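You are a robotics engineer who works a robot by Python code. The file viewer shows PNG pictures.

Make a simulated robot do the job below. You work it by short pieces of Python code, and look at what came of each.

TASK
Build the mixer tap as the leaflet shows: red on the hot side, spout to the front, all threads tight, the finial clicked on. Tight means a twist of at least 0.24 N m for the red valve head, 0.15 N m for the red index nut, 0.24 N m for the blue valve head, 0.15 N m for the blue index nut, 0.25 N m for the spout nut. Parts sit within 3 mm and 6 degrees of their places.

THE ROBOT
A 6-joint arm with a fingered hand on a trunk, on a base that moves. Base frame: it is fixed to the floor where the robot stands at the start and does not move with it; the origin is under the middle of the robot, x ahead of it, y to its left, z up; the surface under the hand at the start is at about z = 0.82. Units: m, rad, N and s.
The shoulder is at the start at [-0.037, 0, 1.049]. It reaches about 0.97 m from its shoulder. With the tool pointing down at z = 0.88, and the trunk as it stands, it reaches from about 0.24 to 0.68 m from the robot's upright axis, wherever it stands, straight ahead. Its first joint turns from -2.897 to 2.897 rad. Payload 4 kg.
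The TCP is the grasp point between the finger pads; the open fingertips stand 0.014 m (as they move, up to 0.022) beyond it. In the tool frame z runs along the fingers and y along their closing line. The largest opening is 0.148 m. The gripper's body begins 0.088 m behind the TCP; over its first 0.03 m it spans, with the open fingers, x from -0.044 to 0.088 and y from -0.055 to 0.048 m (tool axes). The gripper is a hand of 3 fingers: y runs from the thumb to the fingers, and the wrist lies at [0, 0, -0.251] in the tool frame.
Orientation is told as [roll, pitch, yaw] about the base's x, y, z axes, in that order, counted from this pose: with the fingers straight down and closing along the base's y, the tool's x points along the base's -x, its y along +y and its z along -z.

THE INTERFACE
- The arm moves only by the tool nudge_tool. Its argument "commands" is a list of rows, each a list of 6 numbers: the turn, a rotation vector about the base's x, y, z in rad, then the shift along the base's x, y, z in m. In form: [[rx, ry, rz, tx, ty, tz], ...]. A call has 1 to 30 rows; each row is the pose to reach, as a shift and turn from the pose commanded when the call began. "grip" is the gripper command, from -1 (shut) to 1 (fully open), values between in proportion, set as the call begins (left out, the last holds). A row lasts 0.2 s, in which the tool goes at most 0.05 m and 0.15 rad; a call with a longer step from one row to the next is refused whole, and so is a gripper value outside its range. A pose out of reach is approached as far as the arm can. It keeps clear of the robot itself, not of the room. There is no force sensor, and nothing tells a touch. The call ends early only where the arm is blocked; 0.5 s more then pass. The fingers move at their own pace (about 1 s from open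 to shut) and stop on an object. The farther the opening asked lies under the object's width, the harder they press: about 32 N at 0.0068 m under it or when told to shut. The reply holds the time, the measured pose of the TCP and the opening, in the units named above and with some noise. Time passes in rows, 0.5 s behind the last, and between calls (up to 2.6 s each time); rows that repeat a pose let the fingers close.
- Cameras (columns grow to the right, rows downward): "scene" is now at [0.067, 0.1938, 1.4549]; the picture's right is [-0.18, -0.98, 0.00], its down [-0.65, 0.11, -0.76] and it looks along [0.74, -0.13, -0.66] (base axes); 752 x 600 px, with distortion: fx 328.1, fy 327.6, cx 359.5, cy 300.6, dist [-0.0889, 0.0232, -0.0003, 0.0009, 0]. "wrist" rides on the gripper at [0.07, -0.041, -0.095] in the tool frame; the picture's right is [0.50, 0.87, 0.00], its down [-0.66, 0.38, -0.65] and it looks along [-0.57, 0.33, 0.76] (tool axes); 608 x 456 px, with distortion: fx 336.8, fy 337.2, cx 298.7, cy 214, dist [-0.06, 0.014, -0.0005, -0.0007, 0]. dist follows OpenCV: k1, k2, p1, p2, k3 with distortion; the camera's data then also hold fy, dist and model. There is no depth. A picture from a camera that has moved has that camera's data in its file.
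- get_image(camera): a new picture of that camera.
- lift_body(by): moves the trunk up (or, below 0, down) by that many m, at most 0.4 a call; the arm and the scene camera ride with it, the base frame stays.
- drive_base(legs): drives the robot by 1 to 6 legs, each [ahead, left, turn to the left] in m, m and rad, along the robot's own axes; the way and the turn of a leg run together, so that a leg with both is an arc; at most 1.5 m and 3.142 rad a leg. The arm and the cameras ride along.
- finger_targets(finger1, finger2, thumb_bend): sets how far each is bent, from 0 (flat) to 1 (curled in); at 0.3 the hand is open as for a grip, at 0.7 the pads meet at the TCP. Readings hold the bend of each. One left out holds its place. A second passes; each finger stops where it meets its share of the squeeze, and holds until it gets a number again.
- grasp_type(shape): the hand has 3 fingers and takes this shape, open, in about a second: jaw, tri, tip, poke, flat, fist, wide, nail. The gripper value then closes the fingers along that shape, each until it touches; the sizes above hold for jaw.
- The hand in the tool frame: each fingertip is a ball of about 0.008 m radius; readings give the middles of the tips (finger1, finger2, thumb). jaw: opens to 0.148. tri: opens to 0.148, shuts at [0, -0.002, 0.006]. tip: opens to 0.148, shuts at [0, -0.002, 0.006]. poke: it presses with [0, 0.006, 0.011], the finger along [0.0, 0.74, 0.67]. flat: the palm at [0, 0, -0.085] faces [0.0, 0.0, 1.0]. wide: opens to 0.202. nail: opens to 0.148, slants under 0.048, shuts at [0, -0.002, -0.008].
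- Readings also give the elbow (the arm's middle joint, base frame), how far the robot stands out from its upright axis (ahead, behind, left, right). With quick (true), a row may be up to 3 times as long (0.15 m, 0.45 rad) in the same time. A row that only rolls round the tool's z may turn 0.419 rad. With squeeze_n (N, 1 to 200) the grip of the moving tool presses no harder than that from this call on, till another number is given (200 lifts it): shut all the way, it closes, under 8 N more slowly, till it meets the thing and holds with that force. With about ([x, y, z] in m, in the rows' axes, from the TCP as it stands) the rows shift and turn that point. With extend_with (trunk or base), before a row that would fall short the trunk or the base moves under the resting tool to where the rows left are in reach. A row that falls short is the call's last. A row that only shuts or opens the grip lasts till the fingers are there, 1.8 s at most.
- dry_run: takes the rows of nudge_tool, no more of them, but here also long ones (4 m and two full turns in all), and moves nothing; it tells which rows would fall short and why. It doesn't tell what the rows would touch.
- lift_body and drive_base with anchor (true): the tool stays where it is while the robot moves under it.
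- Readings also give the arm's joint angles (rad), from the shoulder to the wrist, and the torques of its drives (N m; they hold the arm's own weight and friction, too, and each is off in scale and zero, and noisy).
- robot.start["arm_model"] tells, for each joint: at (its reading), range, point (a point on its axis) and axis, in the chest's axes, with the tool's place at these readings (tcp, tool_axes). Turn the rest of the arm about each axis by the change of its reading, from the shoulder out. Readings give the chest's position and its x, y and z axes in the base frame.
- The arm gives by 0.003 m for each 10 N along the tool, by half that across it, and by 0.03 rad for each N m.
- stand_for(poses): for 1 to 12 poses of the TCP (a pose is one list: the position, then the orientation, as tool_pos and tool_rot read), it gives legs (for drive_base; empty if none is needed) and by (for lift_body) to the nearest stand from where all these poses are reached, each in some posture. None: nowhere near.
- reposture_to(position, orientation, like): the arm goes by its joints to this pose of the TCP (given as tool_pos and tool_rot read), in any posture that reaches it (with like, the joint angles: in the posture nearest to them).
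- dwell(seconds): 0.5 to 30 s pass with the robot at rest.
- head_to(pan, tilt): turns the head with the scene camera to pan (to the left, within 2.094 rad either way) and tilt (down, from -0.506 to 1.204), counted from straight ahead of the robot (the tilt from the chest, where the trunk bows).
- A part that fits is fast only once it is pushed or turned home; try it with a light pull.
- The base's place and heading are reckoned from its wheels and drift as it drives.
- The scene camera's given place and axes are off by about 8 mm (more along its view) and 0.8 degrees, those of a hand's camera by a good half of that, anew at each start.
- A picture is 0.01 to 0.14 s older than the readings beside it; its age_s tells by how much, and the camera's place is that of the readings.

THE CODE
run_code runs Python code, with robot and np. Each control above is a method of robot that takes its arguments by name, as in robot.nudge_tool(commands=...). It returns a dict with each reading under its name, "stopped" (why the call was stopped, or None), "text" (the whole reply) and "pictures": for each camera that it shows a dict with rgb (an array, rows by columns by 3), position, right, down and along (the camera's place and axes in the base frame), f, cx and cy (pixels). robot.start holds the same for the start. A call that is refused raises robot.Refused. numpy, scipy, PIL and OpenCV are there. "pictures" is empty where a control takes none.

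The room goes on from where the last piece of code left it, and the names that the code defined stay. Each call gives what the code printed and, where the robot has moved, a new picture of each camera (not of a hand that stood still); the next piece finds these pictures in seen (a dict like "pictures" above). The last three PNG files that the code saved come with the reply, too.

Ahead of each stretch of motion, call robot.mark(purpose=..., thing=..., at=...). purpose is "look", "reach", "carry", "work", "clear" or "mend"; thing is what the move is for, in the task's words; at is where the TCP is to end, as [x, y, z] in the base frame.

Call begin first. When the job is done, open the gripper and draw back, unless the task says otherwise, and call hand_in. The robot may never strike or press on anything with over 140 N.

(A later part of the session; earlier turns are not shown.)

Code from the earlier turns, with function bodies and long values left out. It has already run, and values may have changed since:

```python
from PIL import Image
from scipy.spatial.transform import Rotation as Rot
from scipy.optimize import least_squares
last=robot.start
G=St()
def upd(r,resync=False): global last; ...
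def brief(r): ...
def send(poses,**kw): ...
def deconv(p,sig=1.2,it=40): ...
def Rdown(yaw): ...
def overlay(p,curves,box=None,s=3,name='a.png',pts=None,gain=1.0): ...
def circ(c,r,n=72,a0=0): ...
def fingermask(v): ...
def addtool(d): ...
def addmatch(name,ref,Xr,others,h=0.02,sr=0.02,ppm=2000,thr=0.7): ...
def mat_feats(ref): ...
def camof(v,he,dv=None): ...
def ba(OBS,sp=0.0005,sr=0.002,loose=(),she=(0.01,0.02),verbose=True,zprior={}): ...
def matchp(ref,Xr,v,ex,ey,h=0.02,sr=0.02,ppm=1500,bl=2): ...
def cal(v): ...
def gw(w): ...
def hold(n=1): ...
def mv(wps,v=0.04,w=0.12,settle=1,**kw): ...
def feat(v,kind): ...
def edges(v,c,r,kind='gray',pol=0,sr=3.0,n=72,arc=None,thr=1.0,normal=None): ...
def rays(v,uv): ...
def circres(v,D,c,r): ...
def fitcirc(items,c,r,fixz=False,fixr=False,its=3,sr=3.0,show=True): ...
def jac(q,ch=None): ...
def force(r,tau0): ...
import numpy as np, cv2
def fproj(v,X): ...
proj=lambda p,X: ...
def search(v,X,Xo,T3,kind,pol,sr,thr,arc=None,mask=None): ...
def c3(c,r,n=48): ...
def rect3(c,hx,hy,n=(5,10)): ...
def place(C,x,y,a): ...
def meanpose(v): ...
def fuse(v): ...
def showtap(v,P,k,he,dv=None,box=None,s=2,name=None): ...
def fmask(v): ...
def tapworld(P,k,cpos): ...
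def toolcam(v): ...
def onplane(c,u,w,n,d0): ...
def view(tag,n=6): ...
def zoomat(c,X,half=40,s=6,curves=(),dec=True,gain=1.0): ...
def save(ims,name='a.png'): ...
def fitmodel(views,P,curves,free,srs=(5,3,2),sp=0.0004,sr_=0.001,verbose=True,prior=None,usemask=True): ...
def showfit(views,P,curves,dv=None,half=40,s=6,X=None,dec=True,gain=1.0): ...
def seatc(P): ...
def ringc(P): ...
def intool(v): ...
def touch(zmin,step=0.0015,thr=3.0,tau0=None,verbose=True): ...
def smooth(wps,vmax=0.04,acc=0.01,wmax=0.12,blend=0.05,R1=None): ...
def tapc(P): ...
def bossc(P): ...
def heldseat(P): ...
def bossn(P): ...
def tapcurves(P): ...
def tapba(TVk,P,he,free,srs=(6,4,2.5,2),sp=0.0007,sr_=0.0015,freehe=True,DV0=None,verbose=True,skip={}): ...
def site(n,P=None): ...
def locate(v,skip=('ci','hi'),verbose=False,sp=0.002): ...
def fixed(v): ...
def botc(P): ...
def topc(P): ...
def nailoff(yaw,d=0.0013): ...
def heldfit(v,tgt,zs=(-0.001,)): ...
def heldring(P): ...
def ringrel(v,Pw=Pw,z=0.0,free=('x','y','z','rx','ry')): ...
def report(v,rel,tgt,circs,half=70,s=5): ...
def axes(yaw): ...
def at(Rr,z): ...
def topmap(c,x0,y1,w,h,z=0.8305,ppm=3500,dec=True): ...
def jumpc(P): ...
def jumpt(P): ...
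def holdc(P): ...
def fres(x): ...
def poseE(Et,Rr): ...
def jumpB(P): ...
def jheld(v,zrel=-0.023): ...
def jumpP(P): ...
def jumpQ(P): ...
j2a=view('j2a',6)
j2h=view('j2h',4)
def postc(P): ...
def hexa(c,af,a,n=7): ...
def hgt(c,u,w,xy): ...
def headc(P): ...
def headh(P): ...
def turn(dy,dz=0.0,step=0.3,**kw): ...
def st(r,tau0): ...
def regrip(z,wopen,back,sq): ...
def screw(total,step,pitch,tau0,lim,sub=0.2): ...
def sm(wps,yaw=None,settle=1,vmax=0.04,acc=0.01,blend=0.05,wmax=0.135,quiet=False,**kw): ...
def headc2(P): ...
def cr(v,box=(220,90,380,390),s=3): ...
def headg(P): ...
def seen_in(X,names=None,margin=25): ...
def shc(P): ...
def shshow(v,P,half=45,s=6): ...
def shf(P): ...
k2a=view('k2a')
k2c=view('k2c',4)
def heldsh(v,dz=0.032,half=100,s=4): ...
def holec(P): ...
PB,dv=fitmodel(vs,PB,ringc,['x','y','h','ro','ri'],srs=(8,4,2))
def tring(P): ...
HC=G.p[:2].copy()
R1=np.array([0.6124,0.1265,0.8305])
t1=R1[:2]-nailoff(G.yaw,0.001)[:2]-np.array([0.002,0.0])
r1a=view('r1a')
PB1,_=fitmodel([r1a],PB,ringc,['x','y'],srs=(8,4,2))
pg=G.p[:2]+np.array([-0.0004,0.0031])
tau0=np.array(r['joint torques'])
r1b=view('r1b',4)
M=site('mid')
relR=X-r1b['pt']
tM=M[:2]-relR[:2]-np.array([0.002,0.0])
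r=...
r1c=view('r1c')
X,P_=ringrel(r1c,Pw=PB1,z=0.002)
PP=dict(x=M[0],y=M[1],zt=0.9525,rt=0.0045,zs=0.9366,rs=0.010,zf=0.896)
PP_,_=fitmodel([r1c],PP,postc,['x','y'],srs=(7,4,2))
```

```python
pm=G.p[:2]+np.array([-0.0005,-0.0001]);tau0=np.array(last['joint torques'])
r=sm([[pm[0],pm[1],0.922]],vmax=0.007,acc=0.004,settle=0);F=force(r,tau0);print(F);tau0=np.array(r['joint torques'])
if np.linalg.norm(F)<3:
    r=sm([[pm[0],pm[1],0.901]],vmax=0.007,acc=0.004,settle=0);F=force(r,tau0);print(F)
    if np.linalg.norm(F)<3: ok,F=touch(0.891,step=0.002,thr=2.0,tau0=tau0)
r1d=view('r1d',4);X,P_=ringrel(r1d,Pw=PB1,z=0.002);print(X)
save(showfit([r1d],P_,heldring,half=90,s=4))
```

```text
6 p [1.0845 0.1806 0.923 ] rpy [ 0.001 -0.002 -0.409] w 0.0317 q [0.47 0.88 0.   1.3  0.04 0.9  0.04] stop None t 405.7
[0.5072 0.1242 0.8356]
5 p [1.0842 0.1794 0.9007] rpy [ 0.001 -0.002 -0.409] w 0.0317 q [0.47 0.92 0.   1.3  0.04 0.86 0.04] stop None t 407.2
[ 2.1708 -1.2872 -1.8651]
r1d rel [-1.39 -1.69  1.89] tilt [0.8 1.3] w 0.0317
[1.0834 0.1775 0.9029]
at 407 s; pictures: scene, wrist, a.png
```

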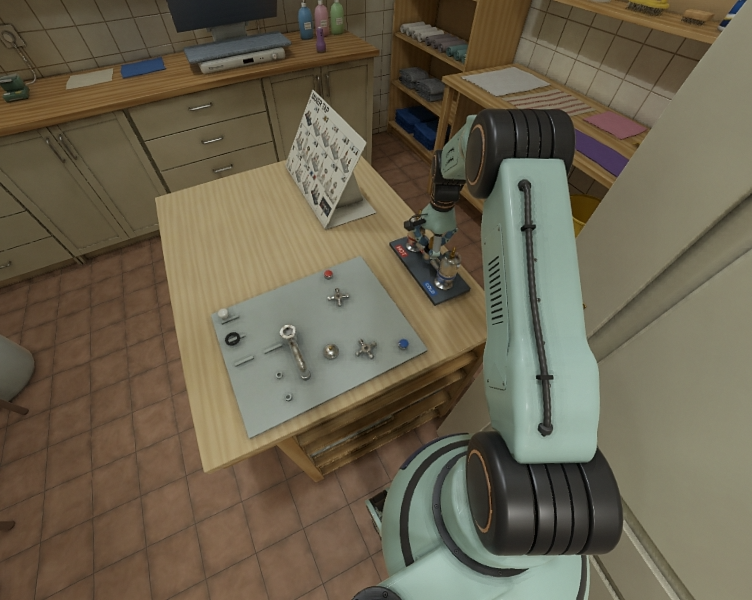

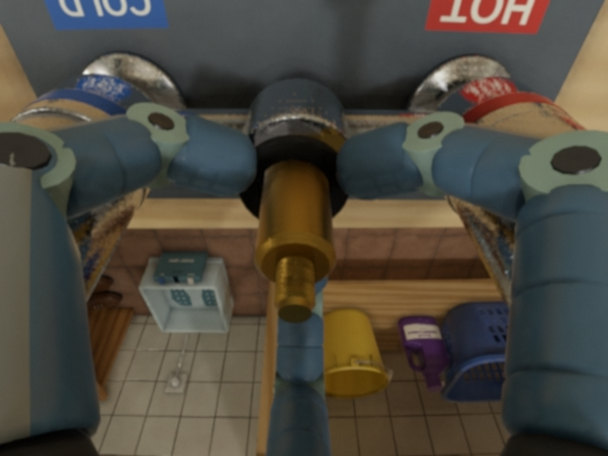

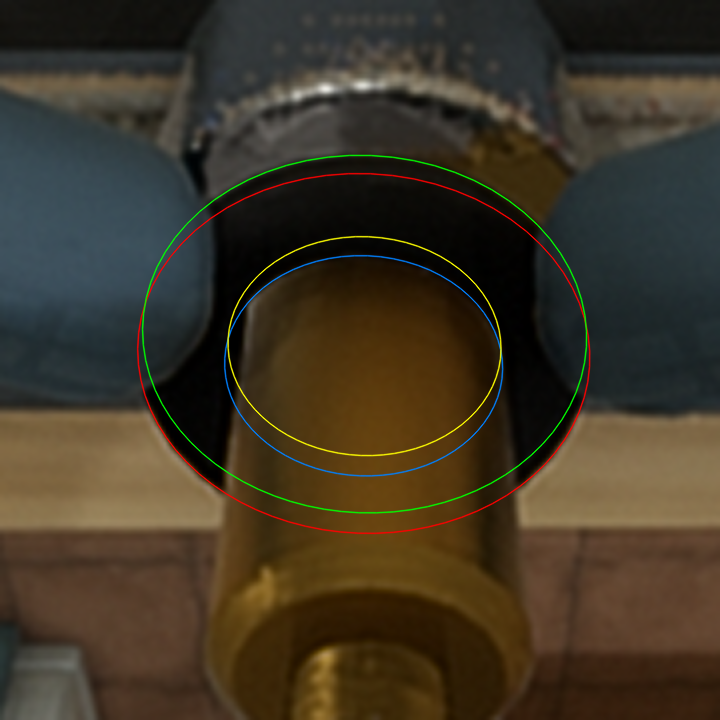

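```python
robot.mark(purpose='clear',thing='first black ring',at=[float(pm[0]),float(pm[1]),0.98])
r=send([(G.p+[-0.0005,0,0],G.R)]*3,grip=gw(0.041));print(brief(r),force(r,tau0))
r=sm([[G.p[0]-0.001,G.p[1],0.92],[G.p[0]-0.001,G.p[1],0.965]],vmax=0.015,acc=0.005,settle=0)
r1e=view('r1e',6);print(locate(r1e))
PB_,_=fitmodel([r1e],dict(PB1,x=M[0],y=M[1],z=0.896,rx=0,ry=0),heldring,['x','y','z','rx','ry'],srs=(7,4,2))
save(showfit([r1e],PB_,heldring,half=70,s=5,gain=1.3)+[zoomat(cal(r1e),np.r_[M[:2],0.897],70,5,[],gain=1.3)[0]])
```

```text
p [1.0843 0.1794 0.9007] rpy [ 0.001 -0.002 -0.409] w 0.0406 q [0.47 0.92 0.   1.3  0.04 0.86 0.04] stop None t 408.5 [-0.2218 -0.4925 -0.0595]
8 p [1.082  0.1804 0.9646] rpy [ 0.001 -0.002 -0.409] w 0.0406 q [0.47 0.82 0.   1.3  0.04 0.97 0.04] stop None t 410.4
[1.0828 0.1801 0.9652]
   r1e  {'top': (22, 0.24), 'bot': (26, 0.45), 'it': (9, 0.55), 'ib': (5, 0.23)}
x=1081.11(0.30) y=178.37(0.07) z=900.20(0.68) rx=-109.53(20.10) ry=-70.38(25.63)
at 410 s; pictures: scene, wrist, a.png
```

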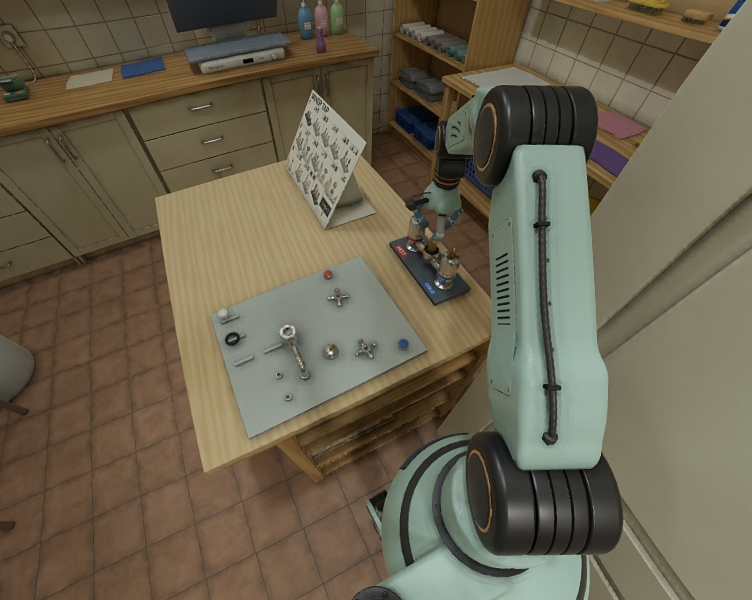

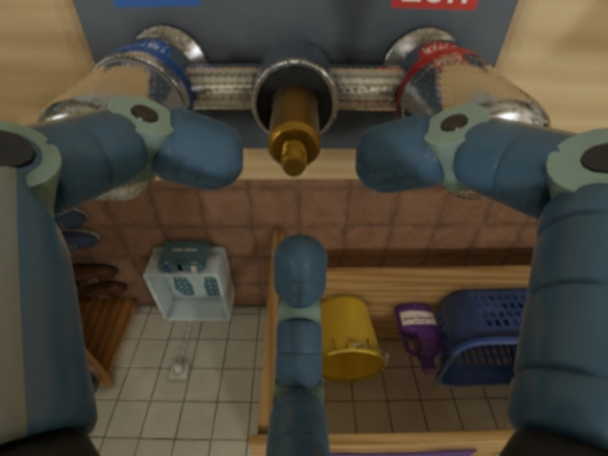

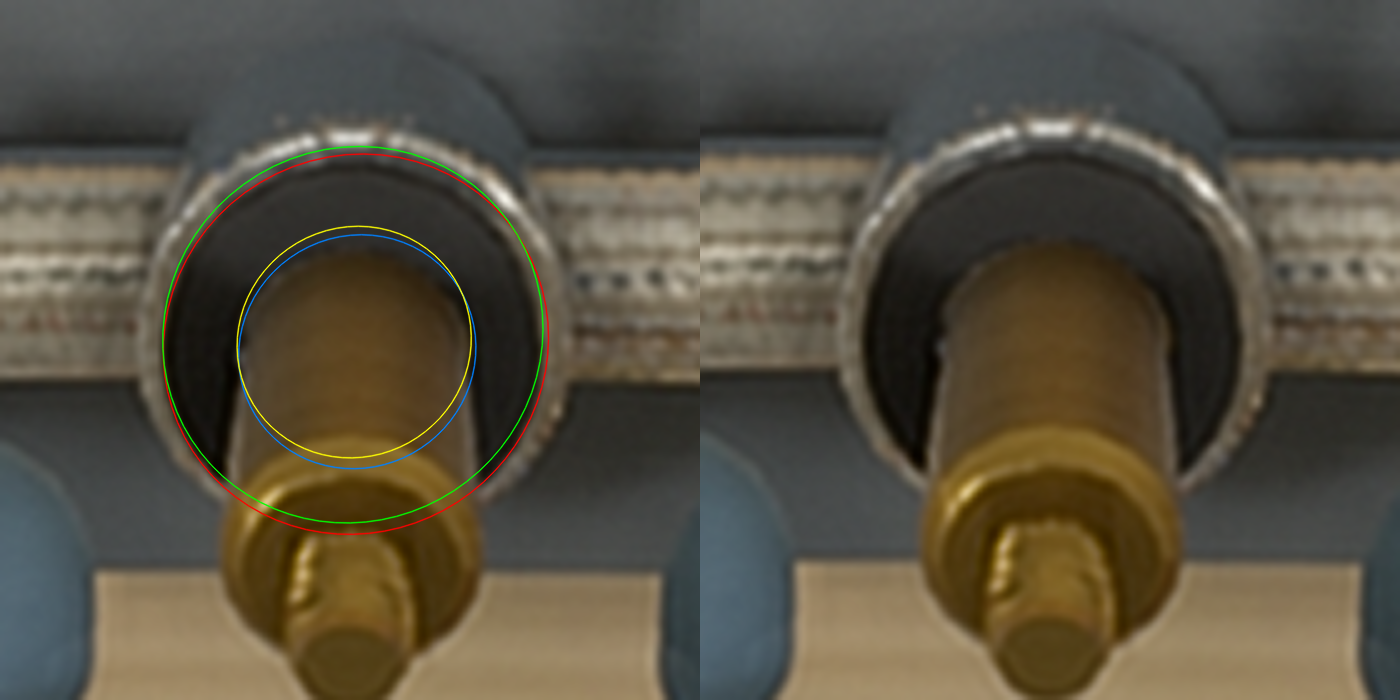

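```python
SH=np.array([0.648,0.066,0.8305]);SO=np.array([0.662,-0.044,0.8305])
print([(a,b) for a,b,c_ in seen_in(SH+[0,0,0.035])][:20]);print([(a,b) for a,b,c_ in seen_in(SO+[0,0,0.02])][:20])
def hubcv(P):
    x,y,z=P['x'],P['y'],P['z'];return [circ([x,y,z],P['r']),circ([x,y,z+P['h']],P['r']),circ([x,y,z+P['h']],P['ri'])]
PH=dict(x=0.648,y=0.066,z=0.8305,h=0.035,r=0.021,ri=0.011)
save([zoomat(cal(v),SH+[0,0,0.02],hf,s_,hubcv(PH),gain=1.2)[0] for v,hf,s_ in[(r1a,90,3),(r1b,90,3),(k2a,54,5)]],'a.png')
Image.fromarray(overlay(deconv(cal(k2a),1.1,20),[],(280,190,540,340),6,None,gain=1.2)).save('b.png')
```

```text
[(0.123, 'r1b'), (0.131, 'r1a'), (0.174, 'k1a'), (0.209, 'k2c'), (0.215, 'j2h'), (0.219, 'j2a'), (0.225, 'k2a'), (0.228, 'j2i'), (0.363, 'v0'), (0.363, 'c0'), (0.369, 'W5'), (0.4, 'W4'), (0.407, 'h2i'), (0.409, 'h2h'), (0.423, 'h2g'), (0.433, 'h2f'), (0.457, 'h2e'), (0.468, 'W2'), (0.474, 'W3')]
[(0.155, 'j2h'), (0.159, 'j2a'), (0.339, 'W4'), (0.413, 'W3'), (0.438, 'h2e'), (0.452, 'h2i'), (0.454, 'h2h'), (0.462, 'h2g'), (0.488, 'W2'), (0.501, 'h1h'), (0.501, 'h1i'), (0.502, 'h1j')]
at 410 s; pictures: a.png, b.png
```

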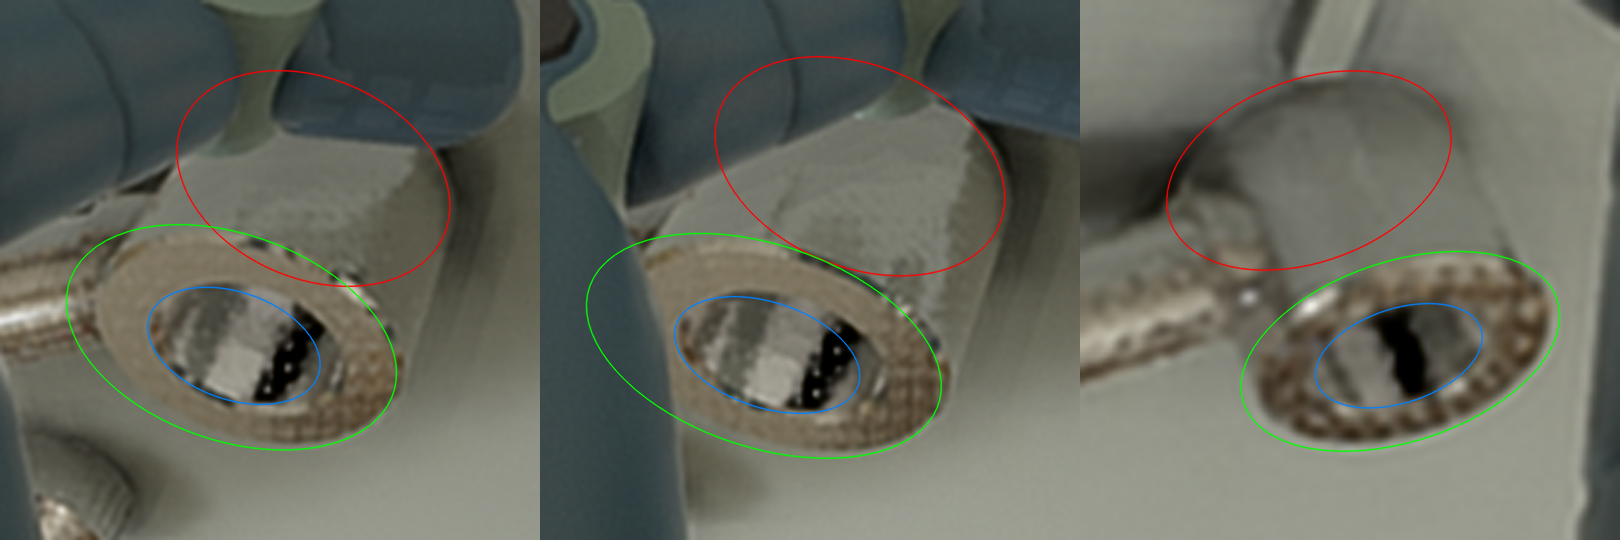

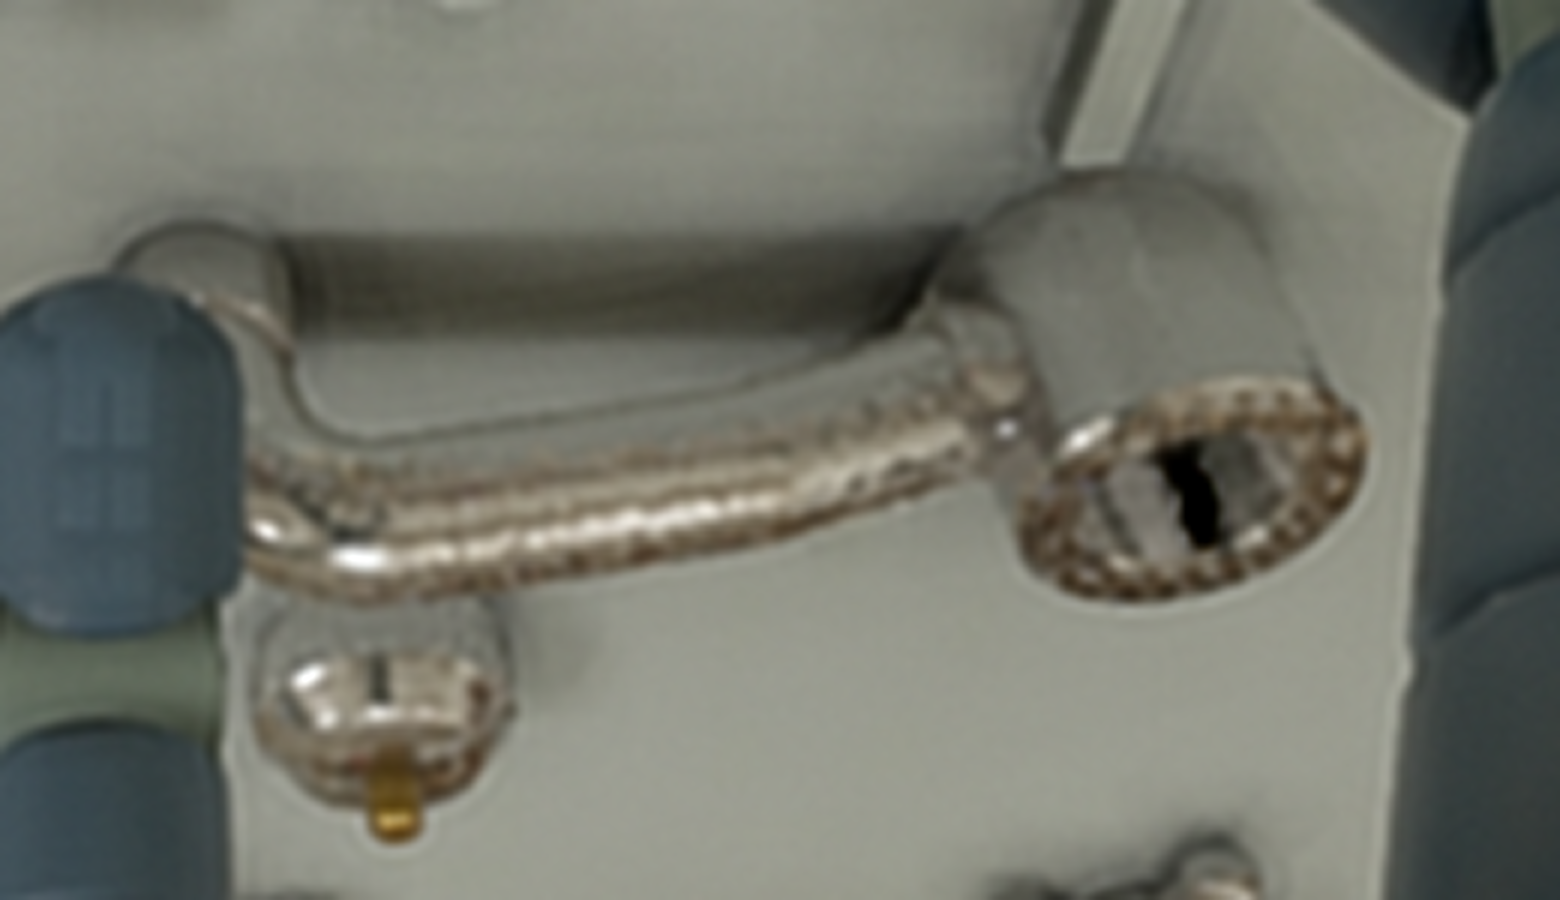

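```python
vs=[j2h,j2a,k2a,k2c]
PO,dv=fitmodel(vs,dict(x=0.662,y=-0.044,z=0.8305,r0=0.0125),shf,['x','y','r0'],srs=(9,5,3,2))
save(showfit(vs,PO,shf,dv,half=60,s=3),'a.png')
def hubt(P):
    x,y,z=P['x'],P['y'],P['z'];return {'top':(c3([x,y,z+P['h']],P['r'],72),'yel',-1,[(20,160)]),'in':(c3([x,y,z+P['h']],P['ri'],48),'yel',1,None),'foot':(c3([x,y,z],P['r'],72),'gray',1,[(230,340)])}
vs=[r1a,r1b,k2a,j2h,j2a]
PH,dv=fitmodel(vs,dict(PH,y=0.067,r=0.0195),hubt,['x','y','h','r','ri'],srs=(6,4,2))
save(showfit(vs,PH,hubt,dv,half=75,s=2),'b.png')
print(np.degrees(np.arctan2(PO['y']-PH['y'],PO['x']-PH['x'])),np.hypot(PO['y']-PH['y'],PO['x']-PH['x']))
```

```text
j2h [ 0.  0.  0.  0. -0.  0.] {}
   j2a [-0. -0. -0. -0.  0.  0.] {}
   k2a [ 0.3 -0.2  0.2 -0.  -0.3 -0.2] {'foot': (29, 0.06)}
   k2c [-0.3  0.2 -0.3  0.   0.3  0.2] {'foot': (13, 0.1)}
x=661.26(0.75) y=-44.51(0.38) r0=10.65(0.53)
   r1a [-0.3 -0.3 -0.  -0.1  0.1 -0.2] {'top': (31, 0.17), 'in': (17, 0.74)}
   r1b [-0.2 -0.4  0.   0.   0.1 -0.2] {'top': (26, 0.13), 'in': (20, 0.38)}
   k2a [ 0.5  0.3  0.3  0.3 -0.3 -0.3] {'top': (32, 0.28), 'in': (12, 0.66), 'foot': (16, 0.38)}
   j2h [ 0.2  0.1  0.4  0.5 -0.2 -0.2] {'top': (23, 0.2), 'in': (12, 0.27)}
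   j2a [-0.3  0.3  0.7  0.8 -0.2  0.3] {'top': (23, 0.18), 'in': (22, 0.48)}
x=648.04(0.24) y=67.13(0.25) h=34.49(0.19) r=19.27(0.09) ri=10.93(0.06)
-83.24604422811355 0.11242429608714351
at 410 s; pictures: a.png, b.png
```

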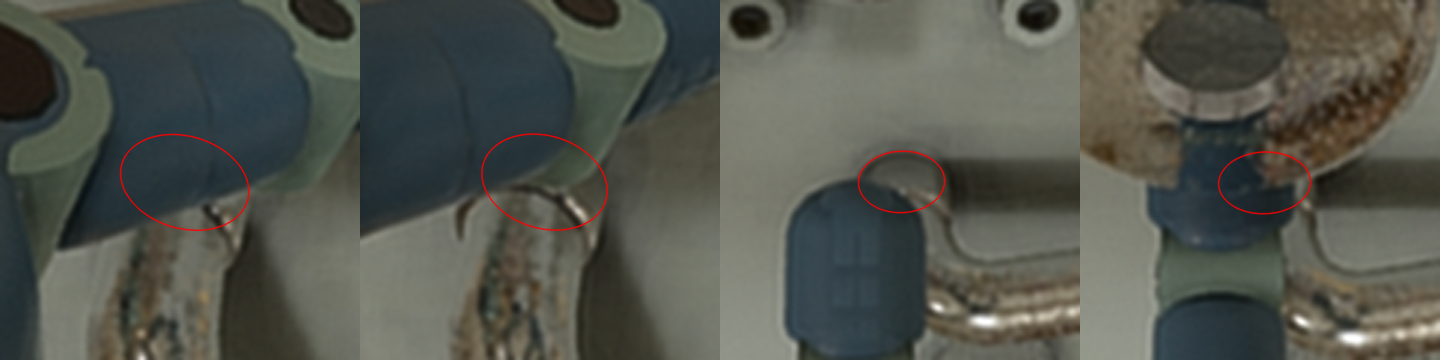

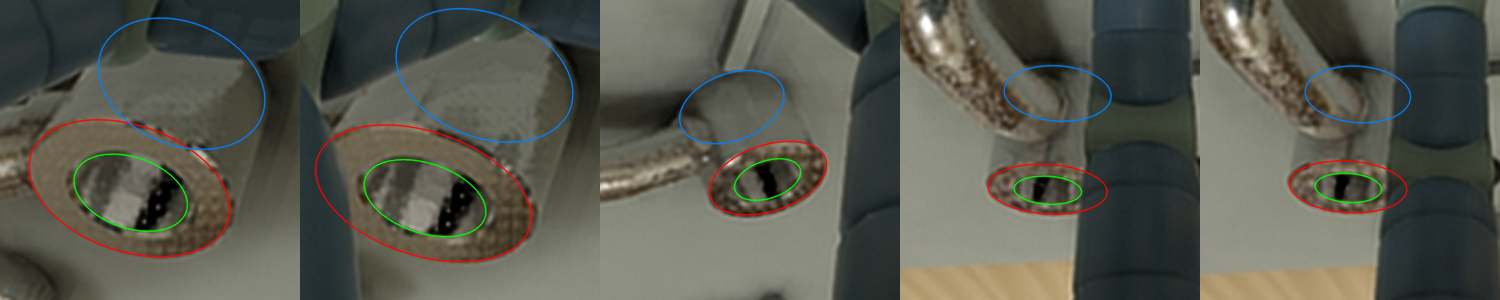

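```python
SH=np.array([PH['x'],PH['y'],0.8305]);YS=1.166;t1=SH[:2]-np.array([0.002,-0.0005])
robot.mark(purpose='reach',thing='spout',at=[float(t1[0]),float(t1[1]),0.8555])
r=sm([[G.p[0]-0.005,G.p[1],0.98],[G.p[0]-0.11,G.p[1]-0.015,0.985]],vmax=0.035,acc=0.012,blend=0.012,settle=0) if False else None
ps=smooth([[G.p[0]-0.004,G.p[1],0.982],[G.p[0]-0.11,G.p[1]-0.015,0.985],[t1[0]+0.03,t1[1]+0.008,0.95],[t1[0],t1[1],0.925]],0.035,0.01,0.135,0.012,None)
def yawpath(ps,y0,y1,s0=0.0,s1=1.0):
    P_=np.array([G.p]+[p for p,_ in ps]);s=np.cumsum(np.linalg.norm(np.diff(P_,axis=0),axis=1));s/=s[-1]
    u=np.clip((s-s0)/(s1-s0),0,1);return [(p,Rdown(y0+(y1-y0)*ui)) for (p,_),ui in zip(ps,u)],np.abs(np.diff(np.r_[0,u])).max()*abs(y1-y0)
def smy(wps,yaw,s0=0.0,s1=1.0,vmax=0.04,acc=0.01,blend=0.02,settle=0,**kw):
    while True:
        ps,m=yawpath(smooth(wps,vmax,acc,0.135,blend,None),G.yaw,yaw,s0,s1)
        if m<0.14: break
        vmax*=0.93
    r=send(ps+[ps[-1]]*settle,**kw);G.yaw=yaw;print(len(ps),round(vmax,4),brief(r));return r
r=smy([[G.p[0]-0.004,G.p[1],0.982],[G.p[0]-0.11,G.p[1]-0.015,0.985],[t1[0]+0.03,t1[1]+0.008,0.95],[t1[0],t1[1],0.925]],YS,s0=0.15,blend=0.012)
r=robot.grasp_type(shape='jaw');upd(r)
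r=sm([[t1[0],t1[1],0.895]],vmax=0.008,acc=0.004,grip=gw(0.058),settle=1)
spa=view('spa')
PH_,_=fitmodel([spa],PH,hubt,['x','y'],srs=(7,4,2));print(spa['pt'],G.p)
save(showfit([spa],PH_,hubt,half=110,s=4))
```

```text
18 0.0346 p [0.6485 0.0673 0.9255] rpy [-0.004  0.003  1.17 ] w 0.0406 q [-0.33  0.66  0.    1.75 -0.04  0.67 -0.7 ] stop None t 414.6
7 p [0.6479 0.0664 0.8953] rpy [-0.004  0.003  1.168] w 0.0627 q [-0.33  0.72  0.    1.75 -0.04  0.61 -0.69] stop None t 417.4
   spa  {'in': (23, 0.58)}
x=648.77(0.15) y=67.19(0.09)
[0.6487 0.0669 0.8954] [0.646  0.0676 0.895 ]
at 417 s; pictures: scene, wrist, a.png
```

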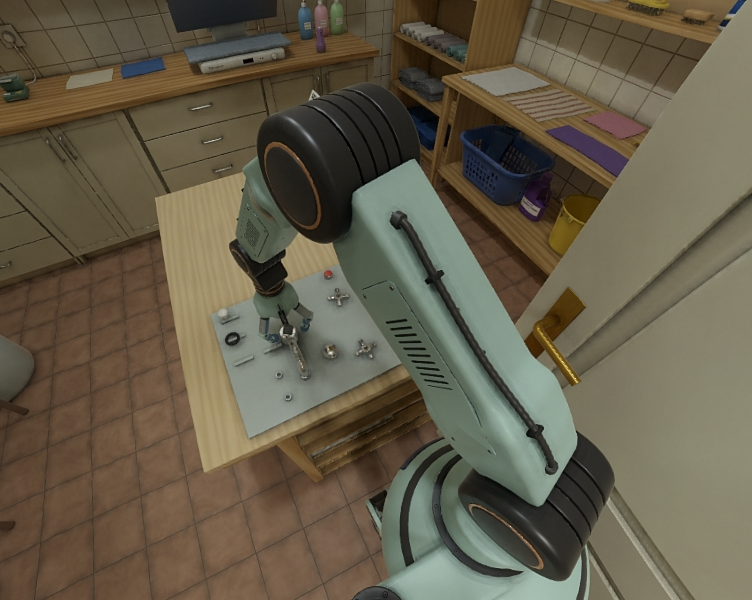

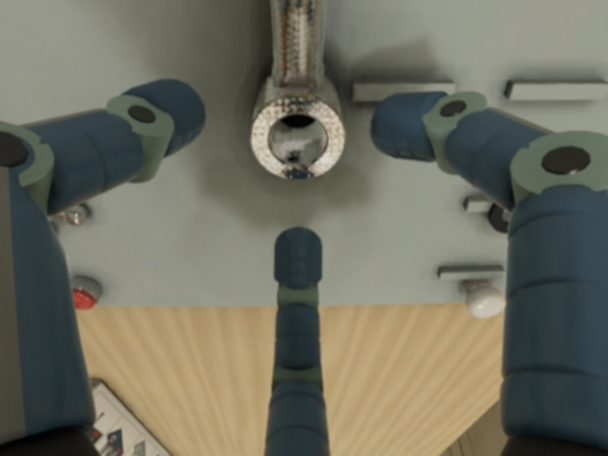

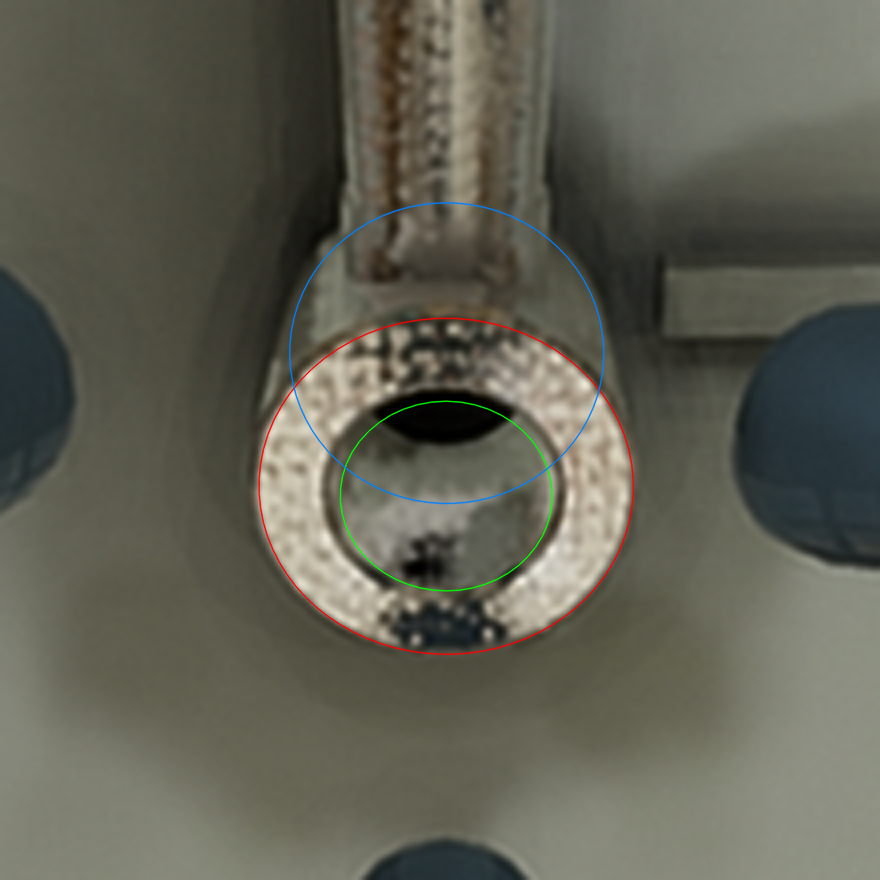

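```python
pg=G.p[:2]+np.array([0.0,0.0002])
r=sm([[pg[0],pg[1],0.855]],vmax=0.016,acc=0.008,settle=1)
r=send(hold(2),grip=-1,squeeze_n=30);print(brief(r),r['fingertips']);t_=np.array(r['joint torques'])
spb=view('spb',4)
robot.mark(purpose='carry',thing='spout',at=[1.0842,0.1785,0.924])
r=sm([[pg[0],pg[1],0.885]],vmax=0.01,acc=0.004,settle=0);print(force(r,t_),r['fingertips'])
spc=view('spc',4);print(spb['pt'],spc['pt'])
def heldhub(v,dz,half=110,s=4):
    P=dict(PH,x=v['pt'][0],y=v['pt'][1],z=v['pt'][2]-dz,ri=0.012,r=0.0195);return zoomat(cal(v),v['pt'],half,s,hubcv(P),gain=1.2)[0]
dzS=spb['pt'][2]-0.8305
save([heldhub(spb,dzS),heldhub(spc,dzS)])
```

```text
6 p [0.6486 0.066  0.8555] rpy [-0.004  0.005  1.168] w 0.0567 q [-0.32  0.8   0.    1.74 -0.04  0.55 -0.69] stop None t 418.7
p [0.6487 0.066  0.8551] rpy [-0.004  0.003  1.17 ] w 0.0338 q [-0.32  0.8   0.    1.74 -0.04  0.54 -0.69] stop None t 420.2 [[0.021, 0.0128, 0.0067], [-0.0206, 0.0126, 0.0058], [-0.0006, -0.025, 0.0056]]
6 p [0.6474 0.0674 0.8845] rpy [ 0.002 -0.005  1.167] w 0.0343 q [-0.33  0.74  0.    1.75 -0.04  0.59 -0.69] stop None t 421.7
[ 0.1384 -0.5089  1.7607] [[0.021, 0.0128, 0.0067], [-0.0204, 0.0113, 0.0047], [-0.0002, -0.0243, 0.0054]]
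[0.6485 0.0666 0.8547] [0.648  0.0677 0.885 ]
at 422 s; pictures: scene, wrist, a.png
```

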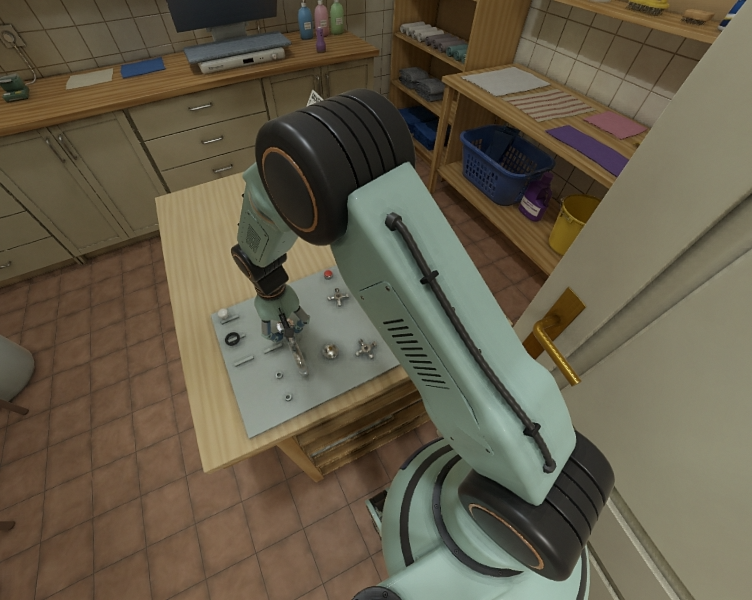

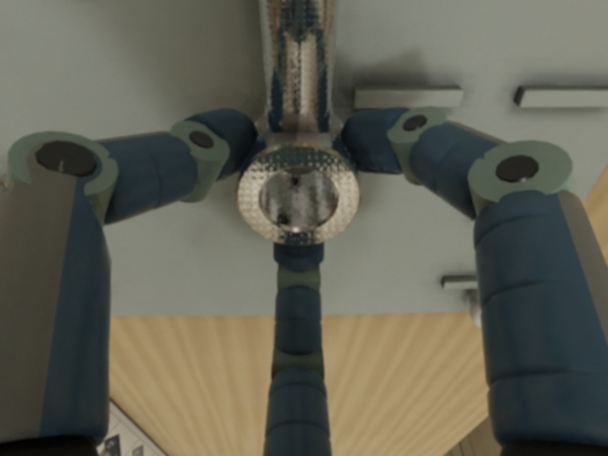

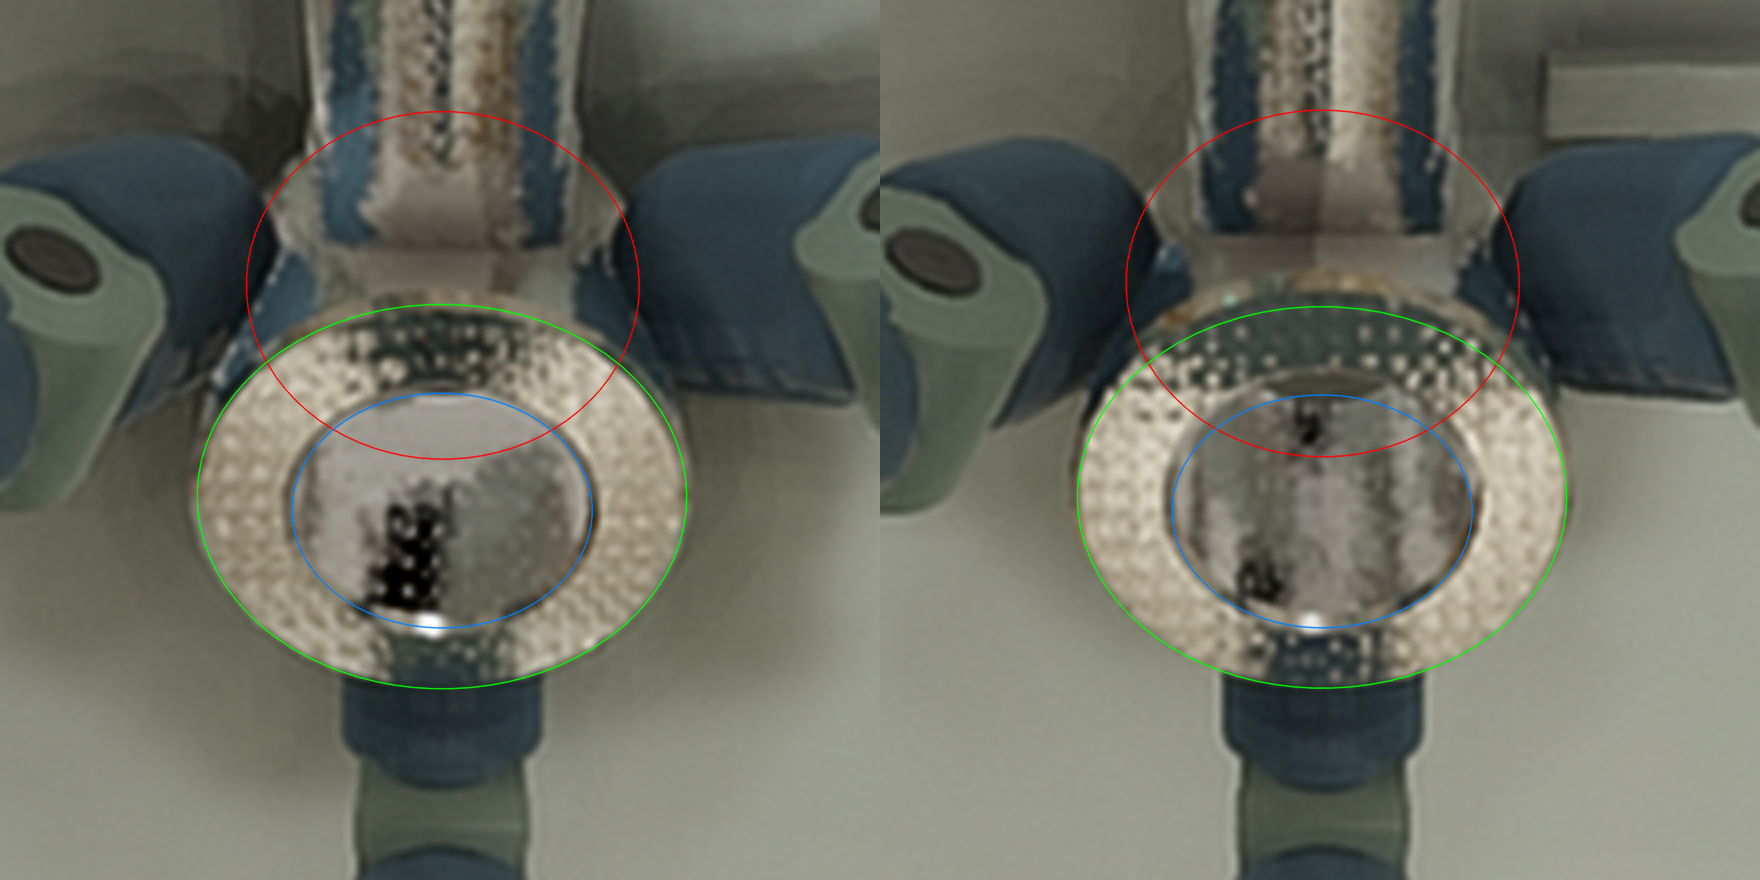

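```python
YF=-0.407;tM=M[:2]-np.array([0.002,0.0])
r=smy([[pg[0]+0.002,pg[1],0.93],[0.76,0.10,0.995],[tM[0]-0.03,tM[1]-0.004,0.995],[tM[0],tM[1],0.992],[tM[0],tM[1],0.97]],YF,s0=0.1,s1=0.8,vmax=0.028,acc=0.005,blend=0.012,settle=1)
spd=view('spd');print(locate(spd),spd['pt'],G.p)
def hubh(P):
    n=Rot.from_rotvec([P['rx'],P['ry'],0]).as_matrix();c=np.array([P['x'],P['y'],P['z']])
    def T_(C): return C[0]@n.T+c,C[1]@n.T+c,C[2]@n.T
    return {'out':(T_(c3([0,0,0.0345],P['r'],96)),'gray',-1,[(200,245),(295,340),(0,65),(115,180)]),'in':(T_(c3([0,0,0.0345],P['ri'],72)),'gray',1,[(290,70),(110,250)])}
save([heldhub(spc,dzS),heldhub(spd,dzS)])
```

```text
25 0.028 p [1.083  0.1781 0.9694] rpy [ 0.    -0.005 -0.406] w 0.0343 q [0.47 0.81 0.   1.3  0.03 0.98 0.04] stop None t 427.1
[1.0868 0.1787 0.9708] [1.0844 0.1785 0.9703] [1.0822 0.1785 0.97  ]
at 427 s; pictures: scene, wrist, a.png
```

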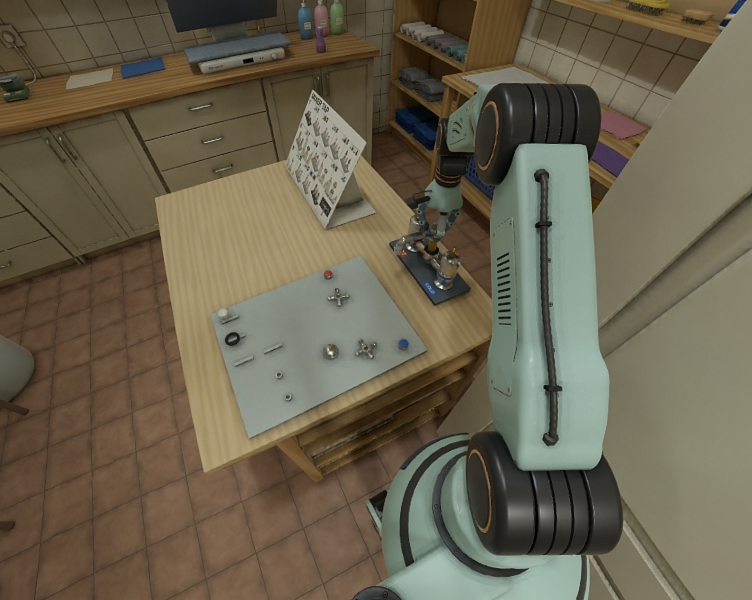

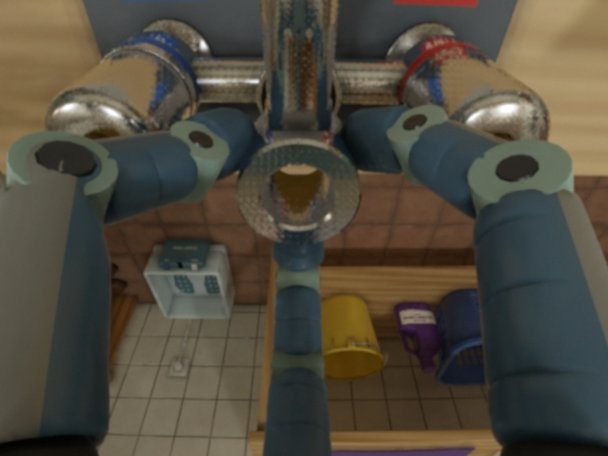

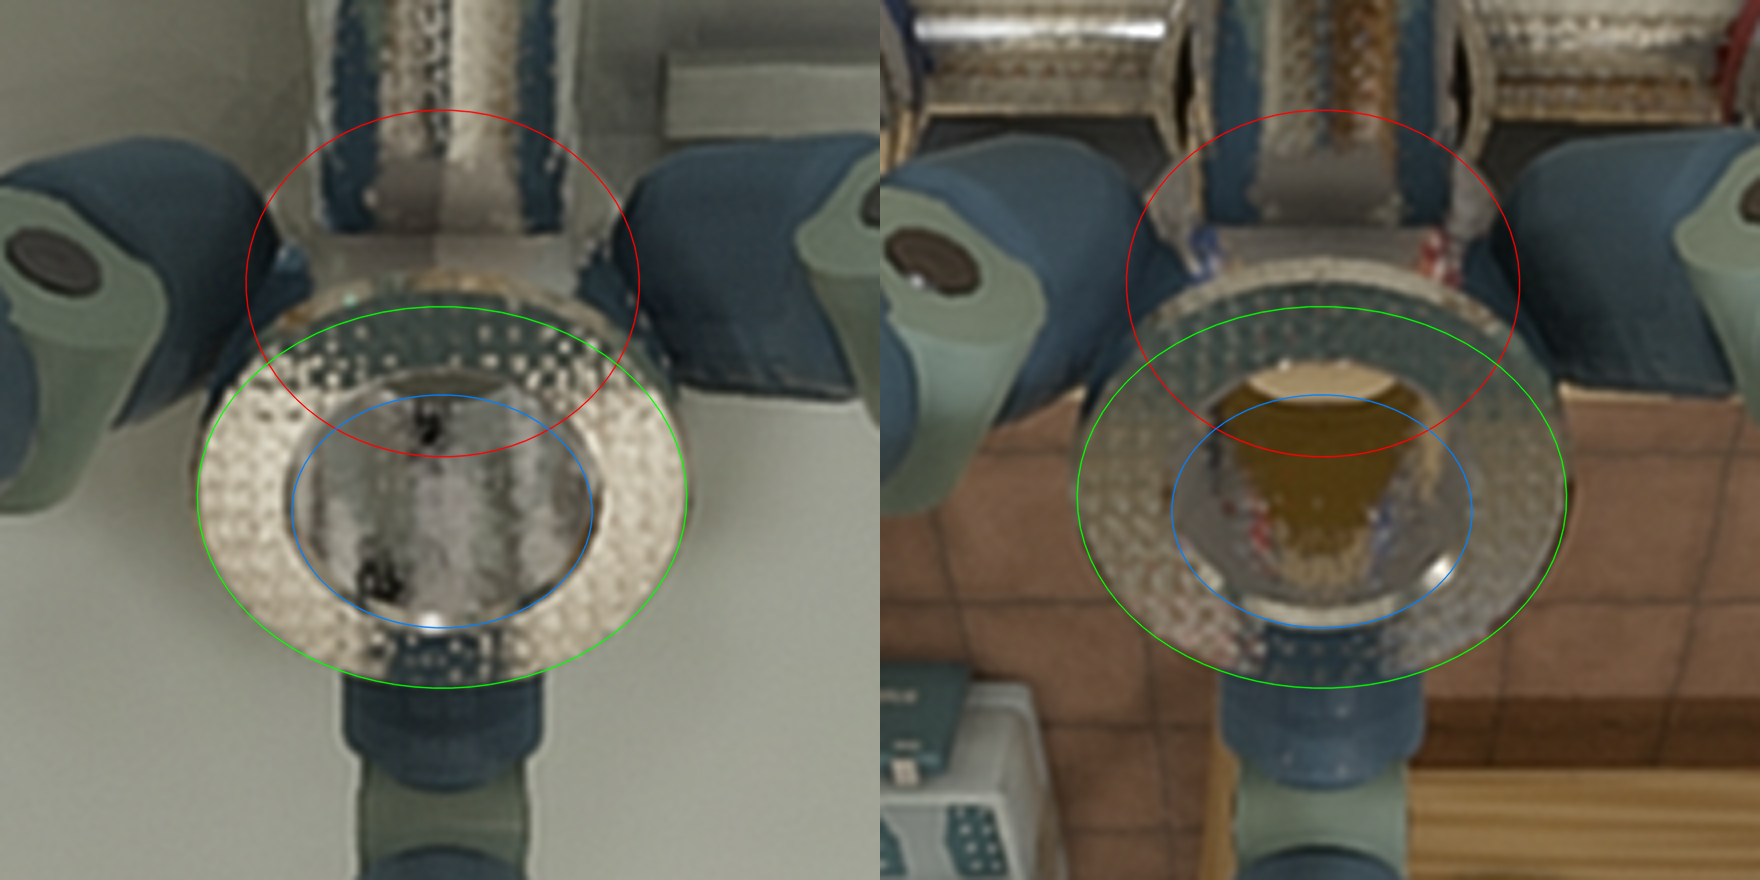

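```python
def colv(v,X):
    c=cal(v);u=proj(c,v['pt'])[0];y0=int(np.clip(u[1]-110,0,456-220));return (proj(c,X)[:,1]-y0+0.5)*4-0.5
pts=np.array([[-0.0188,0.0345],[-0.0125,0.0345],[0.0125,0.0345],[0.0197,0.0345],[-0.020,0.0255]])
def hubpts(v,yaw,th,df,dz):
    rt,fw=axes(yaw);c_,s_=np.cos(th),np.sin(th);p=pts-[0,0.018]
    f_=c_*p[:,0]-s_*p[:,1]+df;z_=s_*p[:,0]+c_*p[:,1]+0.018+dz-dzS
    return v['pt']+np.outer(f_,fw)+np.outer(z_,[0,0,1])
b0=colv(spb,hubpts(spb,YS,0,0,0));print(b0)
for nm,v,yw,obs in[('spc',spc,YS,[292,372,632,686,235]),('spd',spd,YF,[281,362,628,682,227])]:
    d=np.array(obs)-np.array([312,388,632,688,248])
    s=least_squares(lambda x:np.r_[(colv(v,hubpts(v,yw,*x))-b0-d)/2,x[1]/0.0005,x[2]/0.0007],[0,0,0],x_scale=[0.01,0.001,0.001]);print(nm,np.degrees(s.x[0]),s.x[1:]*1000,s.fun.round(1))
print(spd['Rt'][:,2],spb['Rt'][:,2])
```

```text
[312.6063 387.1114 631.7303 689.931  237.8864]
spc 3.5220960759603535 [-0.1154  0.0698] [ 0.3 -0.1 -1.6  1.3  0.2 -0.2  0.1]
spd 4.740978713931591 [-0.2861 -0.1903] [ 0.3 -0.1 -2.   1.7  0.3 -0.6 -0.3]
[ 0.004  -0.0018 -1.    ] [ 0.0019 -0.0041 -1.    ]
at 427 s; pictures: none, as the robot has not moved
```

```python
rt,fw=axes(YF);p0=G.p.copy();th=np.radians(4.6)
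pS=p0[:2]+0.0006*fw[:2]
RS=Rot.from_rotvec(rt*th).as_matrix()@Rdown(YF)
r=send([(np.r_[p0[:2]+(pS-p0[:2])*u,0.970-0.005*u],Rot.from_rotvec(rt*th*u).as_matrix()@Rdown(YF)) for u in(0.33,0.67,1.0)]);print(brief(r));tau0=np.array(r['joint torques'])
for z in (0.961,0.957,0.952,0.946,0.939,0.932):
    r=send([(np.r_[pS,z],RS)]);F=force(r,tau0);print(z,r['tool_pos'],np.round(F,1),r['width'])
    if np.linalg.norm(F)>3.5: break
spe=view('spe',4);print(spe['pt'],locate(spe))
save([zoomat(cal(spe),spe['pt'],110,4,[],gain=1.2)[0]])
```

```text
p [1.0859 0.1786 0.9653] rpy [-0.038  0.073 -0.406] w 0.0343 q [ 0.5   0.84  0.    1.25  0.12  1.03 -0.04] stop None t 428.2
0.961 [1.0844, 0.178, 0.9627] [ 0.1 -0.4  0.2] 0.0343
0.957 [1.0851, 0.1781, 0.9581] [-0.1 -0.   0.2] 0.0343
0.952 [1.0847, 0.1791, 0.9519] [-0.4 -0.2 -0.1] 0.0343
0.946 [1.0845, 0.1773, 0.9461] [-0.3 -0.6  0.3] 0.0342
0.939 [1.0845, 0.179, 0.9392] [ 0.2 -0.1  0.1] 0.0342
0.932 [1.0862, 0.1787, 0.9308] [ 0.2 -0.2 -0.4] 0.0342
[1.0856 0.1785 0.9311] [1.0857 0.1786 0.932 ]
at 432 s; pictures: scene, wrist, a.png
```

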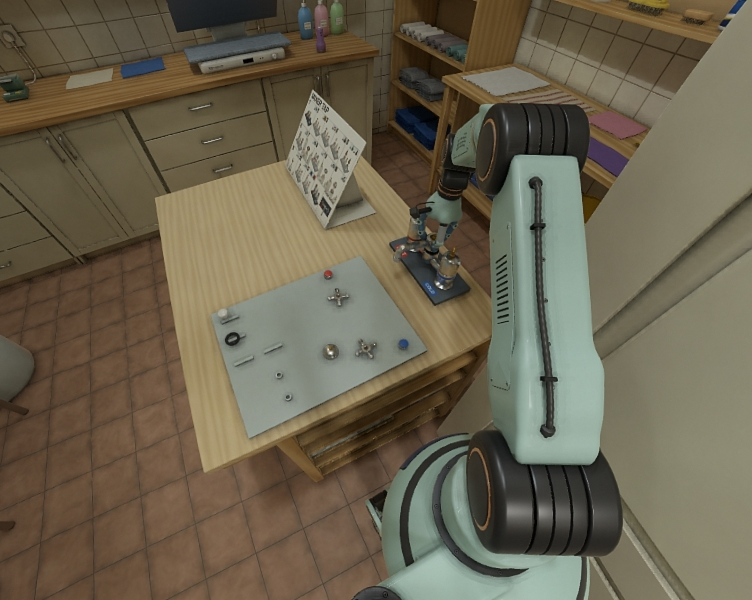

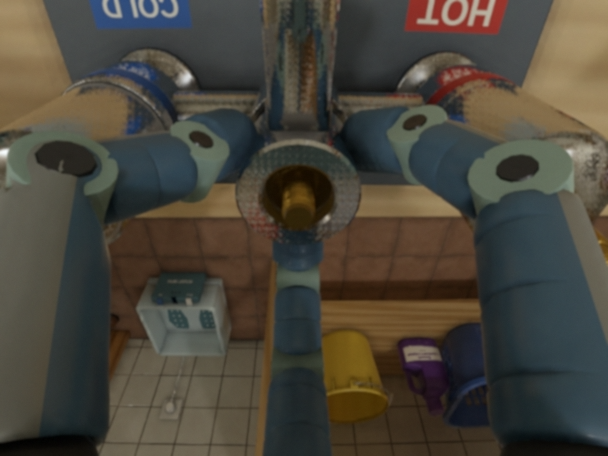

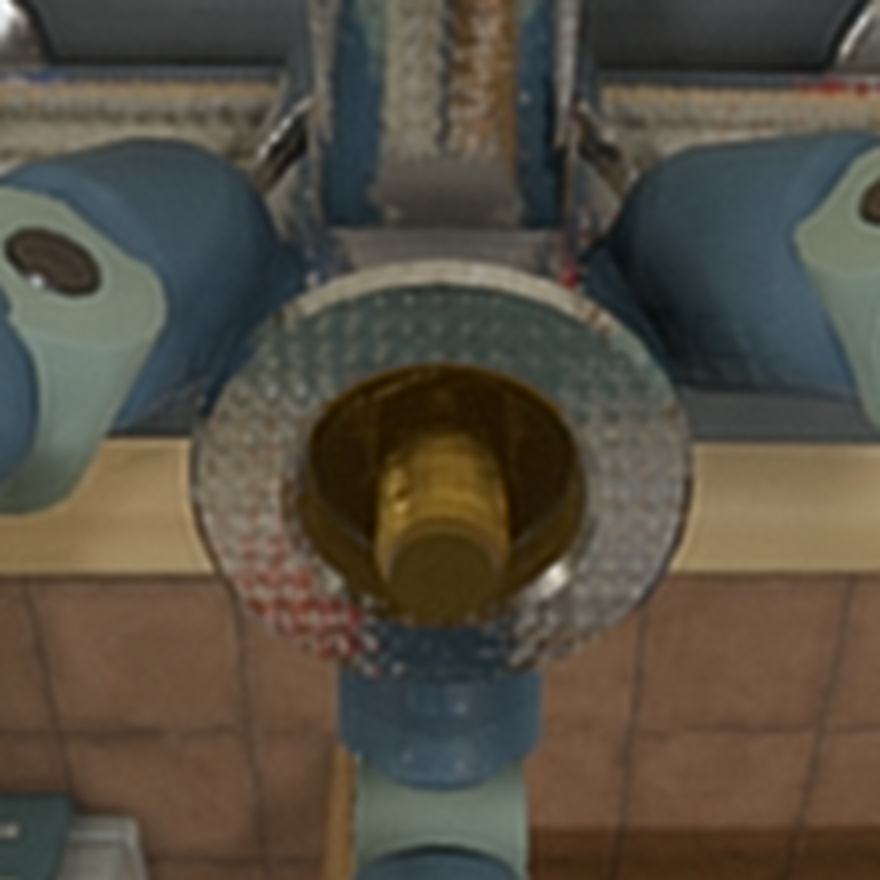

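```python
r=send([(np.r_[pS,0.926],RS)]);F=force(r,tau0);print(r['tool_pos'],F)
ok,F=touch(0.917,step=0.002,thr=3.0,tau0=tau0)
spf=view('spf',4);print(spf['pt'],locate(spf))
save([zoomat(cal(spf),spf['pt'],110,4,[],gain=1.2)[0]])
```

```text
[1.0856, 0.1797, 0.9274] [ 0.0916 -0.0597 -0.2258]
 z 0.924 [1.0851, 0.1779, 0.925] [ 0.3 -0.6  0.6] 0.0342
 z 0.922 [1.0849, 0.1775, 0.9247] [-0.1 -2.1 -2.9] 0.0345
 z 0.92 [1.0843, 0.1788, 0.924] [ 0.5 -0.5 -8.4] 0.0347
[1.0847 0.1787 0.9242] [1.0852 0.1779 0.9239]
at 434 s; pictures: scene, wrist, a.png
```

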